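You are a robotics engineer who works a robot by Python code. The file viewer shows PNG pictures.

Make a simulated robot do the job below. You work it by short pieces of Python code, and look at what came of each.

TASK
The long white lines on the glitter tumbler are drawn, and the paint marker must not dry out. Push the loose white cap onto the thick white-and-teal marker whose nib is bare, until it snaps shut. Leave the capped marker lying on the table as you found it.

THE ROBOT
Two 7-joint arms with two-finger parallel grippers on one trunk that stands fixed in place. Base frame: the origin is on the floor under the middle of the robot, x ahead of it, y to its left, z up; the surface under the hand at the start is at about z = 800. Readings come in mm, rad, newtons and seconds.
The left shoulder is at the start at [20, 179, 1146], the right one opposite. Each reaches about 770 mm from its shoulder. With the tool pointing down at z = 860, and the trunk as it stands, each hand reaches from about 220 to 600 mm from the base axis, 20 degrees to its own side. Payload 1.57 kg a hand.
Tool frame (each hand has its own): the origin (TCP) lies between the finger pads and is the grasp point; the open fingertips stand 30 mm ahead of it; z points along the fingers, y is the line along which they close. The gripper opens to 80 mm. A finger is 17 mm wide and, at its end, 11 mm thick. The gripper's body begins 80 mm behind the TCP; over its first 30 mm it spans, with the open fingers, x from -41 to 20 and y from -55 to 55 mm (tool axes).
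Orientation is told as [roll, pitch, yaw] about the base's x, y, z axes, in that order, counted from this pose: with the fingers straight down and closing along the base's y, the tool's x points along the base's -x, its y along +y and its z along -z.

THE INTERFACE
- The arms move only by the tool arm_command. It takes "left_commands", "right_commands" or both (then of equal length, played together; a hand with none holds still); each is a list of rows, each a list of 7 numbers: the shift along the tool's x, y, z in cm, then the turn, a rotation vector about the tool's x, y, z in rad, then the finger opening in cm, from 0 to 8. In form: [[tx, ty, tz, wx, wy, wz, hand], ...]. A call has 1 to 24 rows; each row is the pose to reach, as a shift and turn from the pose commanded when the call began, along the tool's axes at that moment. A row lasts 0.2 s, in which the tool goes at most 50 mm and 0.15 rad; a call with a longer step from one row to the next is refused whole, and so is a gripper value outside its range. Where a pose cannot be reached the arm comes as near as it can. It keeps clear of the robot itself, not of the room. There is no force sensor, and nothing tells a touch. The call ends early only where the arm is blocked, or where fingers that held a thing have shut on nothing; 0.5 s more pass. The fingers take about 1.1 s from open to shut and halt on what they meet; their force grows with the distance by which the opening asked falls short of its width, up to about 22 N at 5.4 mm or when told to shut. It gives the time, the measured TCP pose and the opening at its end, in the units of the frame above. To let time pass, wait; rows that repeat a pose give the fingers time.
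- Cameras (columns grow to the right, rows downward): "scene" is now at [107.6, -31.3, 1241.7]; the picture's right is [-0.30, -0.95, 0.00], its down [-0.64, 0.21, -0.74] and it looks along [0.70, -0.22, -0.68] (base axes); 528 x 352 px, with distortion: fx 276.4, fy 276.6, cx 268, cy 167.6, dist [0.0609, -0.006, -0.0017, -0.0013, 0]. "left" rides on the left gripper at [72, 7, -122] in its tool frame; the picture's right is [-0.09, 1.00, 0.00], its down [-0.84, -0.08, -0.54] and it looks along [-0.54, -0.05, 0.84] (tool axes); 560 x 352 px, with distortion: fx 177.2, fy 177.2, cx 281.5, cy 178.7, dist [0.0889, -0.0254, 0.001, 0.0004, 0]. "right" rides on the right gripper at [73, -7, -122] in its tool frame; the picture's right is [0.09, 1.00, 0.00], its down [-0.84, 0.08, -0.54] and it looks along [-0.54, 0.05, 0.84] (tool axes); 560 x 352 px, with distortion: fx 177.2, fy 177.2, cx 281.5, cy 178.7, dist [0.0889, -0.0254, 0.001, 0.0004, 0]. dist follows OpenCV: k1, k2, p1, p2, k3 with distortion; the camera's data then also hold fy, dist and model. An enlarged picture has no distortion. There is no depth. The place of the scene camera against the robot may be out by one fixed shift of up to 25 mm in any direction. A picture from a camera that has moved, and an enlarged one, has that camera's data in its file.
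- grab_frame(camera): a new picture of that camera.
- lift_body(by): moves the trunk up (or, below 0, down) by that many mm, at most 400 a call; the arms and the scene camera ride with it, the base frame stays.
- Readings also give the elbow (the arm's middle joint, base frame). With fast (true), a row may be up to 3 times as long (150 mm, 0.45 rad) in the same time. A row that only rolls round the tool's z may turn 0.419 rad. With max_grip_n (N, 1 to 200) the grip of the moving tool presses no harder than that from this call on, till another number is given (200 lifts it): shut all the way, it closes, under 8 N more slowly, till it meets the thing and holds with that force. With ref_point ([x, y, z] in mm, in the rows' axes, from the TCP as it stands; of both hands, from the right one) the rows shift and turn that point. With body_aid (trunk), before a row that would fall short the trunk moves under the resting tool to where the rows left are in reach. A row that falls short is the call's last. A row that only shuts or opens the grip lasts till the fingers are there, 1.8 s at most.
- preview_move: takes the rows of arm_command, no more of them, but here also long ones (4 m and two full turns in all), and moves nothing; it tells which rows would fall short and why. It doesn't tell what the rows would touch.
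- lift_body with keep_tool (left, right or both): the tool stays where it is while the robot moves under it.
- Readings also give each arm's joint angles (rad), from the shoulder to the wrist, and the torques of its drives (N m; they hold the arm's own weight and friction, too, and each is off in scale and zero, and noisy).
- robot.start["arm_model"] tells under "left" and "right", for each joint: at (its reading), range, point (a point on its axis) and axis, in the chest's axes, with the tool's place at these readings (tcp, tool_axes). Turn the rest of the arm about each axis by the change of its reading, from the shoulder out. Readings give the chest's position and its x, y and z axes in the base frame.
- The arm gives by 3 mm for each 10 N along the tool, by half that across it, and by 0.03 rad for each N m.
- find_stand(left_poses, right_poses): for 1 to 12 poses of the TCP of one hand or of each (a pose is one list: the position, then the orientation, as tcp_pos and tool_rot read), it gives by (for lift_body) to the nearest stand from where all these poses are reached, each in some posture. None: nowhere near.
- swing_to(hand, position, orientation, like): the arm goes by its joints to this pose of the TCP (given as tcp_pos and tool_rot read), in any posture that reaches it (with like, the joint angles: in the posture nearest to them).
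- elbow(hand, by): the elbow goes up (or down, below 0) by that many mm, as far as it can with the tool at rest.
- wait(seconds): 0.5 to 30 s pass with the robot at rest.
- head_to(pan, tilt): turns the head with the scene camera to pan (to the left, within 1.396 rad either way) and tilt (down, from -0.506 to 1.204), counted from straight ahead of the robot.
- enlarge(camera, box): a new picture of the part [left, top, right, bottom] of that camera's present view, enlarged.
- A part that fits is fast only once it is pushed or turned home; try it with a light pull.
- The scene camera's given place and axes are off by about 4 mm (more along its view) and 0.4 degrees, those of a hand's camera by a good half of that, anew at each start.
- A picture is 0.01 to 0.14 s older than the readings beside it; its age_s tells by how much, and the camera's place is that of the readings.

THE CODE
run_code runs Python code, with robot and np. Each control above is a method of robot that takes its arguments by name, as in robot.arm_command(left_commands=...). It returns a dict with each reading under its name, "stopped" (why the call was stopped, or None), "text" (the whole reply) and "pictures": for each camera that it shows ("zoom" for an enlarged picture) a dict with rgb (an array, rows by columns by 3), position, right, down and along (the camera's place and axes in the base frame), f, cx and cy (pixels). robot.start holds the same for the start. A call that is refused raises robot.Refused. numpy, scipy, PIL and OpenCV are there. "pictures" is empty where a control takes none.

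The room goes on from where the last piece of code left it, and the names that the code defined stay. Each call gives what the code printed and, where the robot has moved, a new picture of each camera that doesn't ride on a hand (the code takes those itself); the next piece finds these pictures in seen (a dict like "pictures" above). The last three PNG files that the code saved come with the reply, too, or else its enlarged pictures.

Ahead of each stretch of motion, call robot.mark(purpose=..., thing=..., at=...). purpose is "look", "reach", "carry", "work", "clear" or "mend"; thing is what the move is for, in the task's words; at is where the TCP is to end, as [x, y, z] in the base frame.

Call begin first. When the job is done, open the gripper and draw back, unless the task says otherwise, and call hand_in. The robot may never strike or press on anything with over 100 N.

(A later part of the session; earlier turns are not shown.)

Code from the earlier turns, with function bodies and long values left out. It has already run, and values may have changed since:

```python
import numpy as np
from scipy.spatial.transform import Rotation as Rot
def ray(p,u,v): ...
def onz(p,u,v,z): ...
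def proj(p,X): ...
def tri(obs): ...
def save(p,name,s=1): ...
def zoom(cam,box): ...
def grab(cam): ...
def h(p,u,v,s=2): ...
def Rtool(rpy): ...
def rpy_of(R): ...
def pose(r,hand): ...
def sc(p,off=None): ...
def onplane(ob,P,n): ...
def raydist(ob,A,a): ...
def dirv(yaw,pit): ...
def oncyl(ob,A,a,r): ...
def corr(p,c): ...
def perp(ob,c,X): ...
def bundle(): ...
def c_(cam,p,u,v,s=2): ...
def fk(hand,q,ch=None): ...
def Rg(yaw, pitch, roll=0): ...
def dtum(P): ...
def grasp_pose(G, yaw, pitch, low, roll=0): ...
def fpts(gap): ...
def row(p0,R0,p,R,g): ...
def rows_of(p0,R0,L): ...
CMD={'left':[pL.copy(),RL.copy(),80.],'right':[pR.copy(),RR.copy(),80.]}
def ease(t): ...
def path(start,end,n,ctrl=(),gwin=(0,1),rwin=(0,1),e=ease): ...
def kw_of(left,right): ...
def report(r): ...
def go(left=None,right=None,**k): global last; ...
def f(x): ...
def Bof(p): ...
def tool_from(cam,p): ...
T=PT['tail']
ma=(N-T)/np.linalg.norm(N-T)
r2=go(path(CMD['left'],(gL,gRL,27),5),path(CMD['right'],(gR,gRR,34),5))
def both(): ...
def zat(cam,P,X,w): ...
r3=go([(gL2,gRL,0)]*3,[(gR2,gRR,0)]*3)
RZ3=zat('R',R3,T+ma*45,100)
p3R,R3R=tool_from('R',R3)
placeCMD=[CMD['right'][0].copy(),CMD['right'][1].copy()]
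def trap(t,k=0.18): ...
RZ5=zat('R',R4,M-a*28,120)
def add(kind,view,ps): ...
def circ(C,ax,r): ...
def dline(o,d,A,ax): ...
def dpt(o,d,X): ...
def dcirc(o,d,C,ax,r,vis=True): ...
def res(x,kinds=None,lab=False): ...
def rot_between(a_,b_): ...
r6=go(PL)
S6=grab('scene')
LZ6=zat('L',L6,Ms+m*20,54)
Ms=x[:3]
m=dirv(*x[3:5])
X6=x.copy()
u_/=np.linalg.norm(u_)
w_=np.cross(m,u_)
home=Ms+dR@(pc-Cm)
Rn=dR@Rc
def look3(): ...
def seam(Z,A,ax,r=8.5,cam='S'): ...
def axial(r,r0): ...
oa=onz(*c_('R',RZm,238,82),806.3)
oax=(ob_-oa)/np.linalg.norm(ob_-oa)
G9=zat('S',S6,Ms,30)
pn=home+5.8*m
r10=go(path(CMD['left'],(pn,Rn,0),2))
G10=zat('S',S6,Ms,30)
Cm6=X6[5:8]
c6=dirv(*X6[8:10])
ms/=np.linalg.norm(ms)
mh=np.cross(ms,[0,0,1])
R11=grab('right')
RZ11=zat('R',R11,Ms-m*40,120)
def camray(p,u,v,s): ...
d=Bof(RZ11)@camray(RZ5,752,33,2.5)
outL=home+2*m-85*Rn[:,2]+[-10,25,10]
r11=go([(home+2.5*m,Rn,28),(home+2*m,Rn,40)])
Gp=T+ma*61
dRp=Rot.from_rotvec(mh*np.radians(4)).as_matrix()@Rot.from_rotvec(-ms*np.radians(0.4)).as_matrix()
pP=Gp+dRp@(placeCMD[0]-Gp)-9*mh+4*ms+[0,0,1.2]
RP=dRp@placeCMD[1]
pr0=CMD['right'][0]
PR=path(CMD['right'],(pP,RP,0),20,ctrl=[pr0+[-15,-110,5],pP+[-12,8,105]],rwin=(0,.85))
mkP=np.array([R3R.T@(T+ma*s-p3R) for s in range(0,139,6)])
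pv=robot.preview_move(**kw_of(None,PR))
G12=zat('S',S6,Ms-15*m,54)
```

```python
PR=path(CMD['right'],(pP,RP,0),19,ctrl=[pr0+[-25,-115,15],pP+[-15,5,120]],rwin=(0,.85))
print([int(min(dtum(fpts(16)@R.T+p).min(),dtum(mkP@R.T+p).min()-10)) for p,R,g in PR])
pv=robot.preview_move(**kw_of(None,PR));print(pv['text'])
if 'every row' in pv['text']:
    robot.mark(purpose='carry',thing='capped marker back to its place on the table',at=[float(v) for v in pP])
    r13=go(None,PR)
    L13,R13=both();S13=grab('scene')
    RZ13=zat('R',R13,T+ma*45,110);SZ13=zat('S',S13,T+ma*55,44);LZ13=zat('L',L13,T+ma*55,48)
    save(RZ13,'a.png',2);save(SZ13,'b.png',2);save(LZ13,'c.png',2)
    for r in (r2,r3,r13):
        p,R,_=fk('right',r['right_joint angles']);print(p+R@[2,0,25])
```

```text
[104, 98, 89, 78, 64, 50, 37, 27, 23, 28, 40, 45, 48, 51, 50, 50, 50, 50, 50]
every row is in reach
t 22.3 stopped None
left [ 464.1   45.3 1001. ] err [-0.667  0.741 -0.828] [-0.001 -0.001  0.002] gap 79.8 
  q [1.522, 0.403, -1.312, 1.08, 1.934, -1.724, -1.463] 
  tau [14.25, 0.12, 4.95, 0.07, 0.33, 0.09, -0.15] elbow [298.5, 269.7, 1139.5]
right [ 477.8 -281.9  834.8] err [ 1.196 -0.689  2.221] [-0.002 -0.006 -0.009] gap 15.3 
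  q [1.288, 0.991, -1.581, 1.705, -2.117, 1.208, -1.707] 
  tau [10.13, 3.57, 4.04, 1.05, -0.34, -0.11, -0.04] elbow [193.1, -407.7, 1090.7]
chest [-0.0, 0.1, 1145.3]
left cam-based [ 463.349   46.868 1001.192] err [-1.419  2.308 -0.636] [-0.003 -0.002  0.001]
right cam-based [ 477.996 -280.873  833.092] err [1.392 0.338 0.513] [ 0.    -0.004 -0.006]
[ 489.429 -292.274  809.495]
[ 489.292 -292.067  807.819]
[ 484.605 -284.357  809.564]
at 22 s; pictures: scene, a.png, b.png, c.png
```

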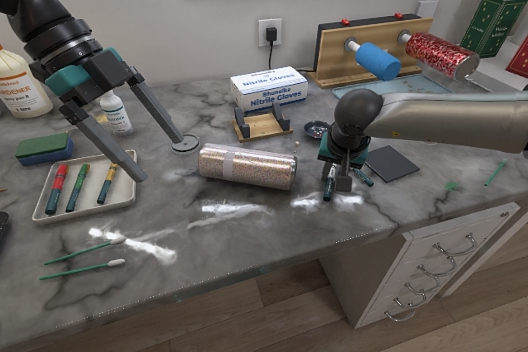

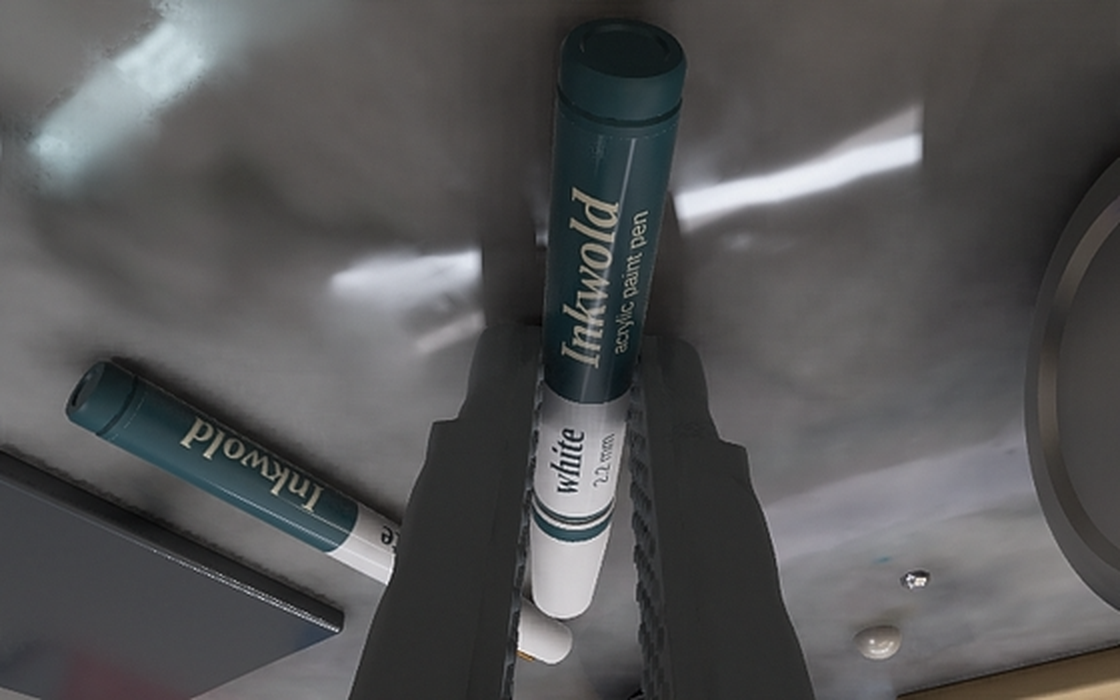

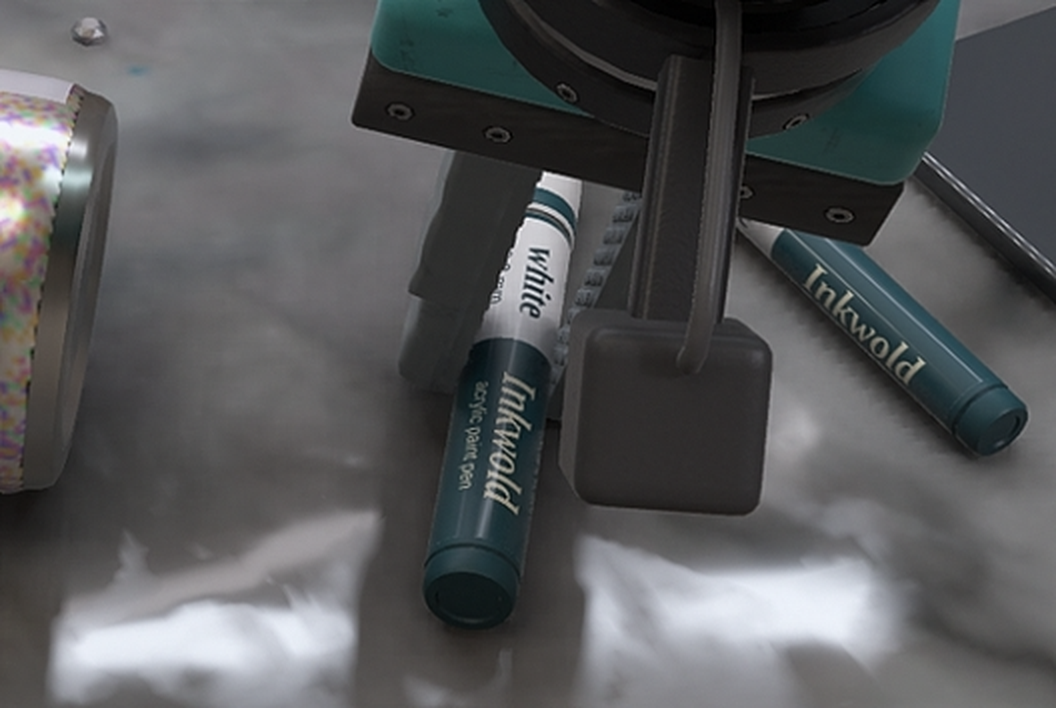

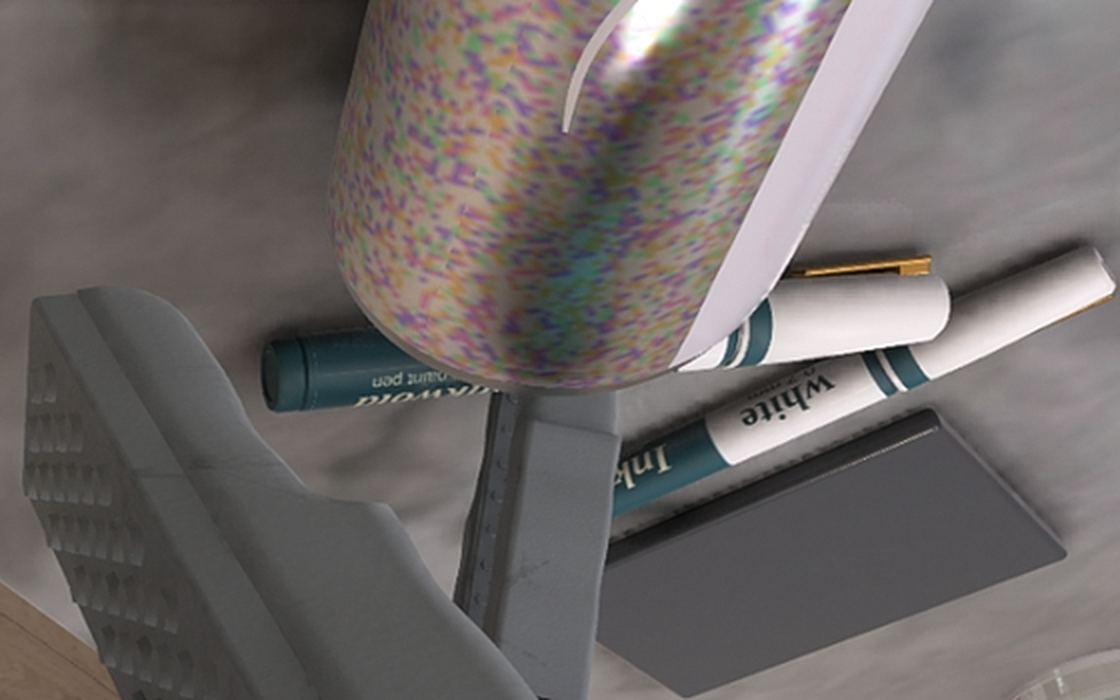

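```python
pQ=pP+[0,0,-0.9]
robot.mark(purpose='clear',thing='capped marker',at=[float(v) for v in pQ])
r14=go(None,[(pQ,RP,13),(pQ,RP,17),(pQ,RP,22)])
R14=grab('right');RZ14=zat('R',R14,T+ma*45,110);SZ14=zat('S',S13,T+ma*55,44)
save(RZ14,'a.png',2);save(SZ14,'b.png',2)
```

```text
t 23.2 stopped None
left [ 464.2   45.1 1000.9] err [-0.567  0.541 -0.928] [-0.001 -0.001  0.002] gap 79.8 
  q [1.522, 0.403, -1.312, 1.08, 1.934, -1.724, -1.463] 
  tau [14.45, -0.31, 4.98, 0.32, 0.33, 0.03, -0.14] elbow [298.5, 269.7, 1139.5]
right [ 476.9 -281.7  831.3] err [ 0.296 -0.489 -0.379] [-0.001 -0.002 -0.006] gap 22.2 
  q [1.286, 0.99, -1.581, 1.702, -2.114, 1.206, -1.71] 
  tau [10.86, 3.16, 4.56, 1.24, -0.3, -0.13, -0.02] elbow [193.1, -407.7, 1090.7]
chest [0.1, -0.1, 1145.2]
at 23 s; pictures: scene, a.png, b.png
```

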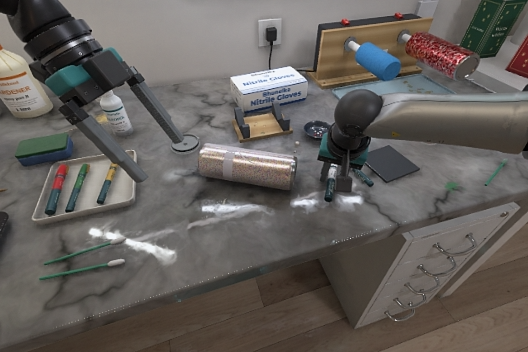

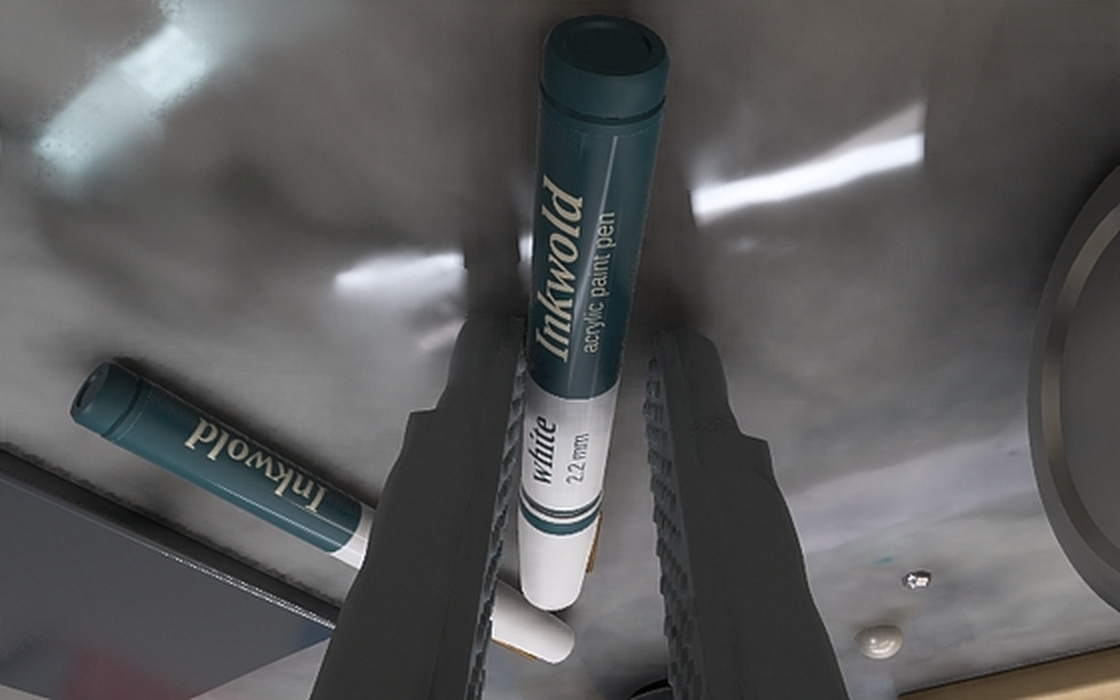

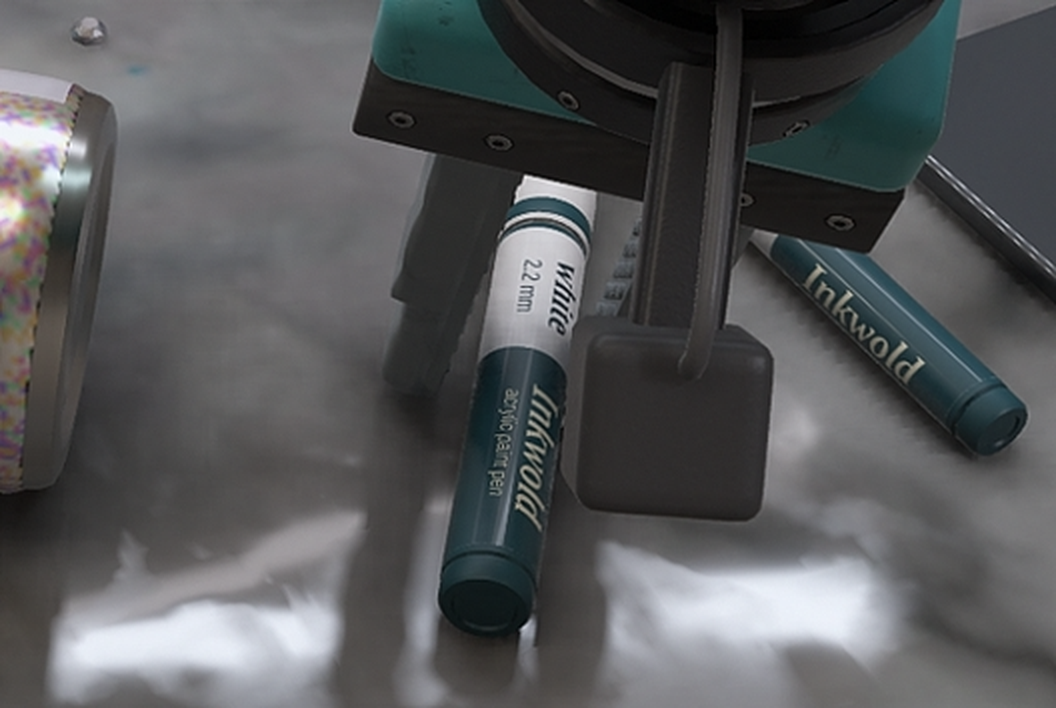

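```python
st=(pQ-1.8*ms+[0,0,0.5],RP,27)
outR=pQ-130*RP[:,2]+[0,0,10]
PR=[st]+path(st,(outR,RP,60),7,gwin=(0,1))
robot.mark(purpose='clear',thing='capped marker',at=[float(v) for v in outR])
r15=go(None,PR)
R15=grab('right');S15=grab('scene');RZ15=zat('R',R15,T+ma*60,70);SZ15=zoom('scene',[150,100,430,260]);SZ16=zoom('scene',[310,135,398,215])
save(RZ15,'a.png',2);save(SZ15,'b.png',2);save(SZ16,'c.png',2)
```

```text
t 25.2 stopped None
left [ 464.1   45.1 1000.9] err [-0.667  0.541 -0.928] [-0.001 -0.001  0.002] gap 79.8 
  q [1.52, 0.403, -1.312, 1.08, 1.934, -1.724, -1.463] 
  tau [14.63, -0.07, 5.41, 0.08, 0.39, 0.07, -0.1] elbow [298.5, 269.7, 1139.5]
right [ 435.1 -265.3  963.5] err [ 1.136 -1.623  0.271] [ 0.003 -0.005 -0.004] gap 59.8 
  q [1.532, 1.114, -1.475, 2.007, -1.911, 1.524, -1.66] 
  tau [10.4, 0.28, 4.49, -0.39, -0.23, -0.04, -0.03] elbow [174.3, -427.5, 1146.0]
chest [0.1, -0.1, 1145.5]
at 25 s; pictures: scene, a.png, b.png, c.png
```

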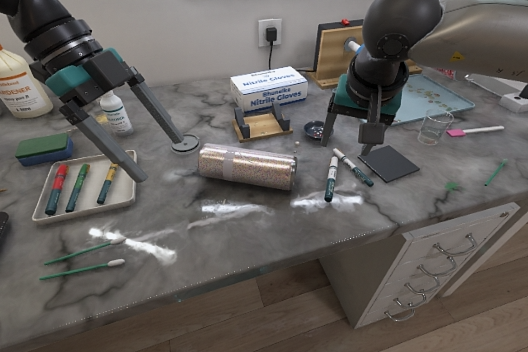

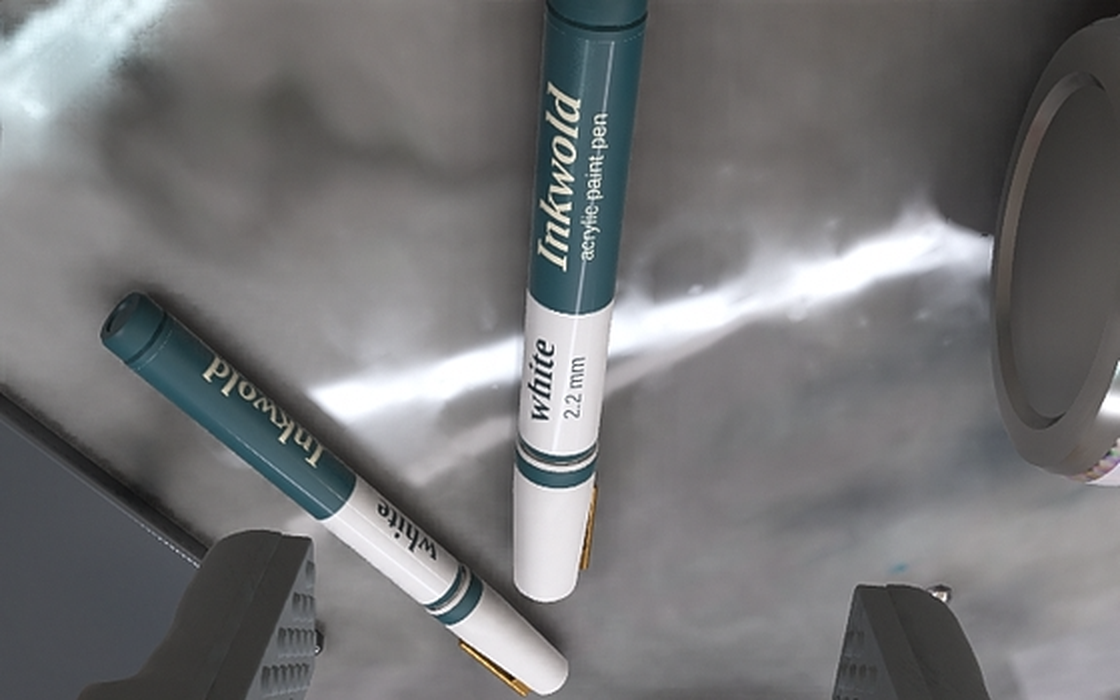

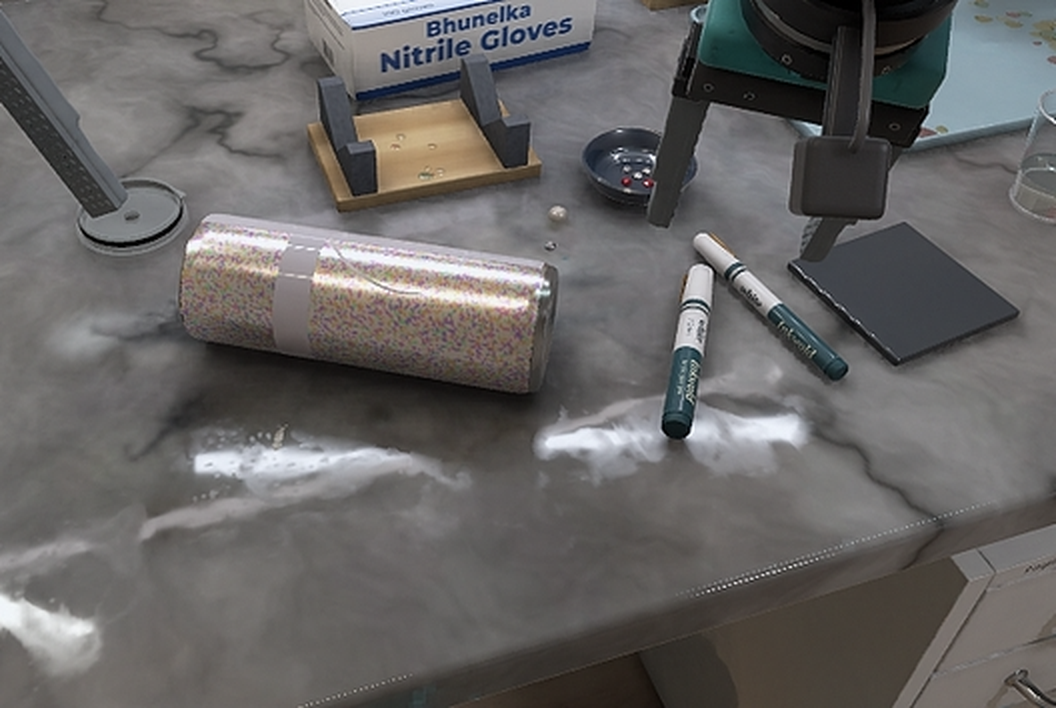

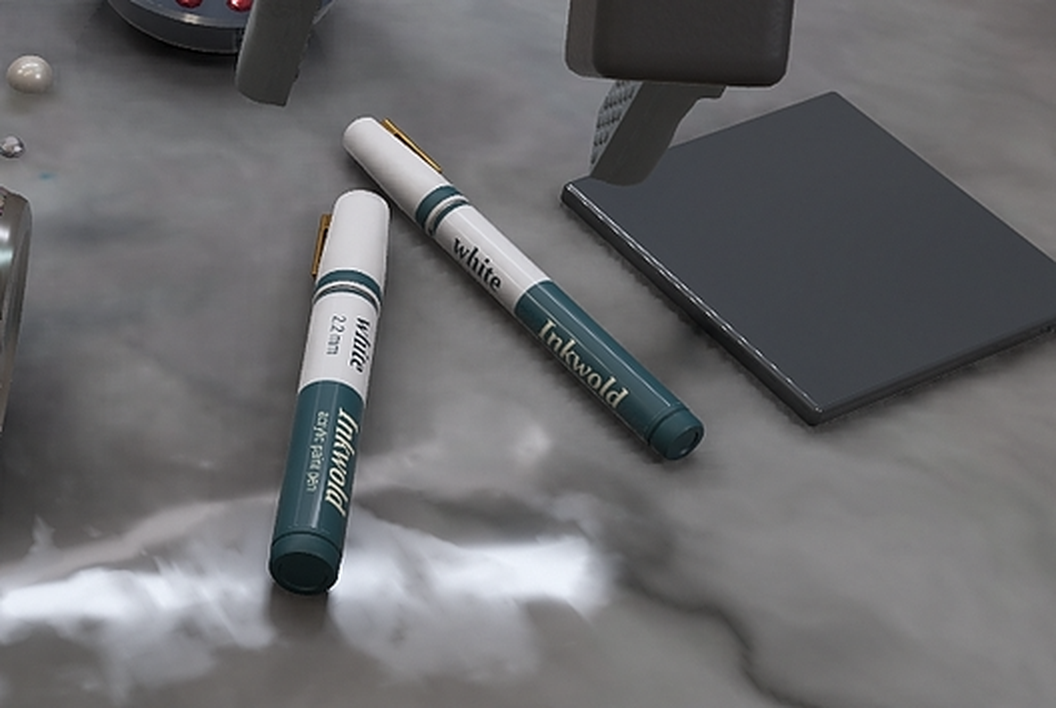

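Request:
hand_in()

```text
Handed in.
```

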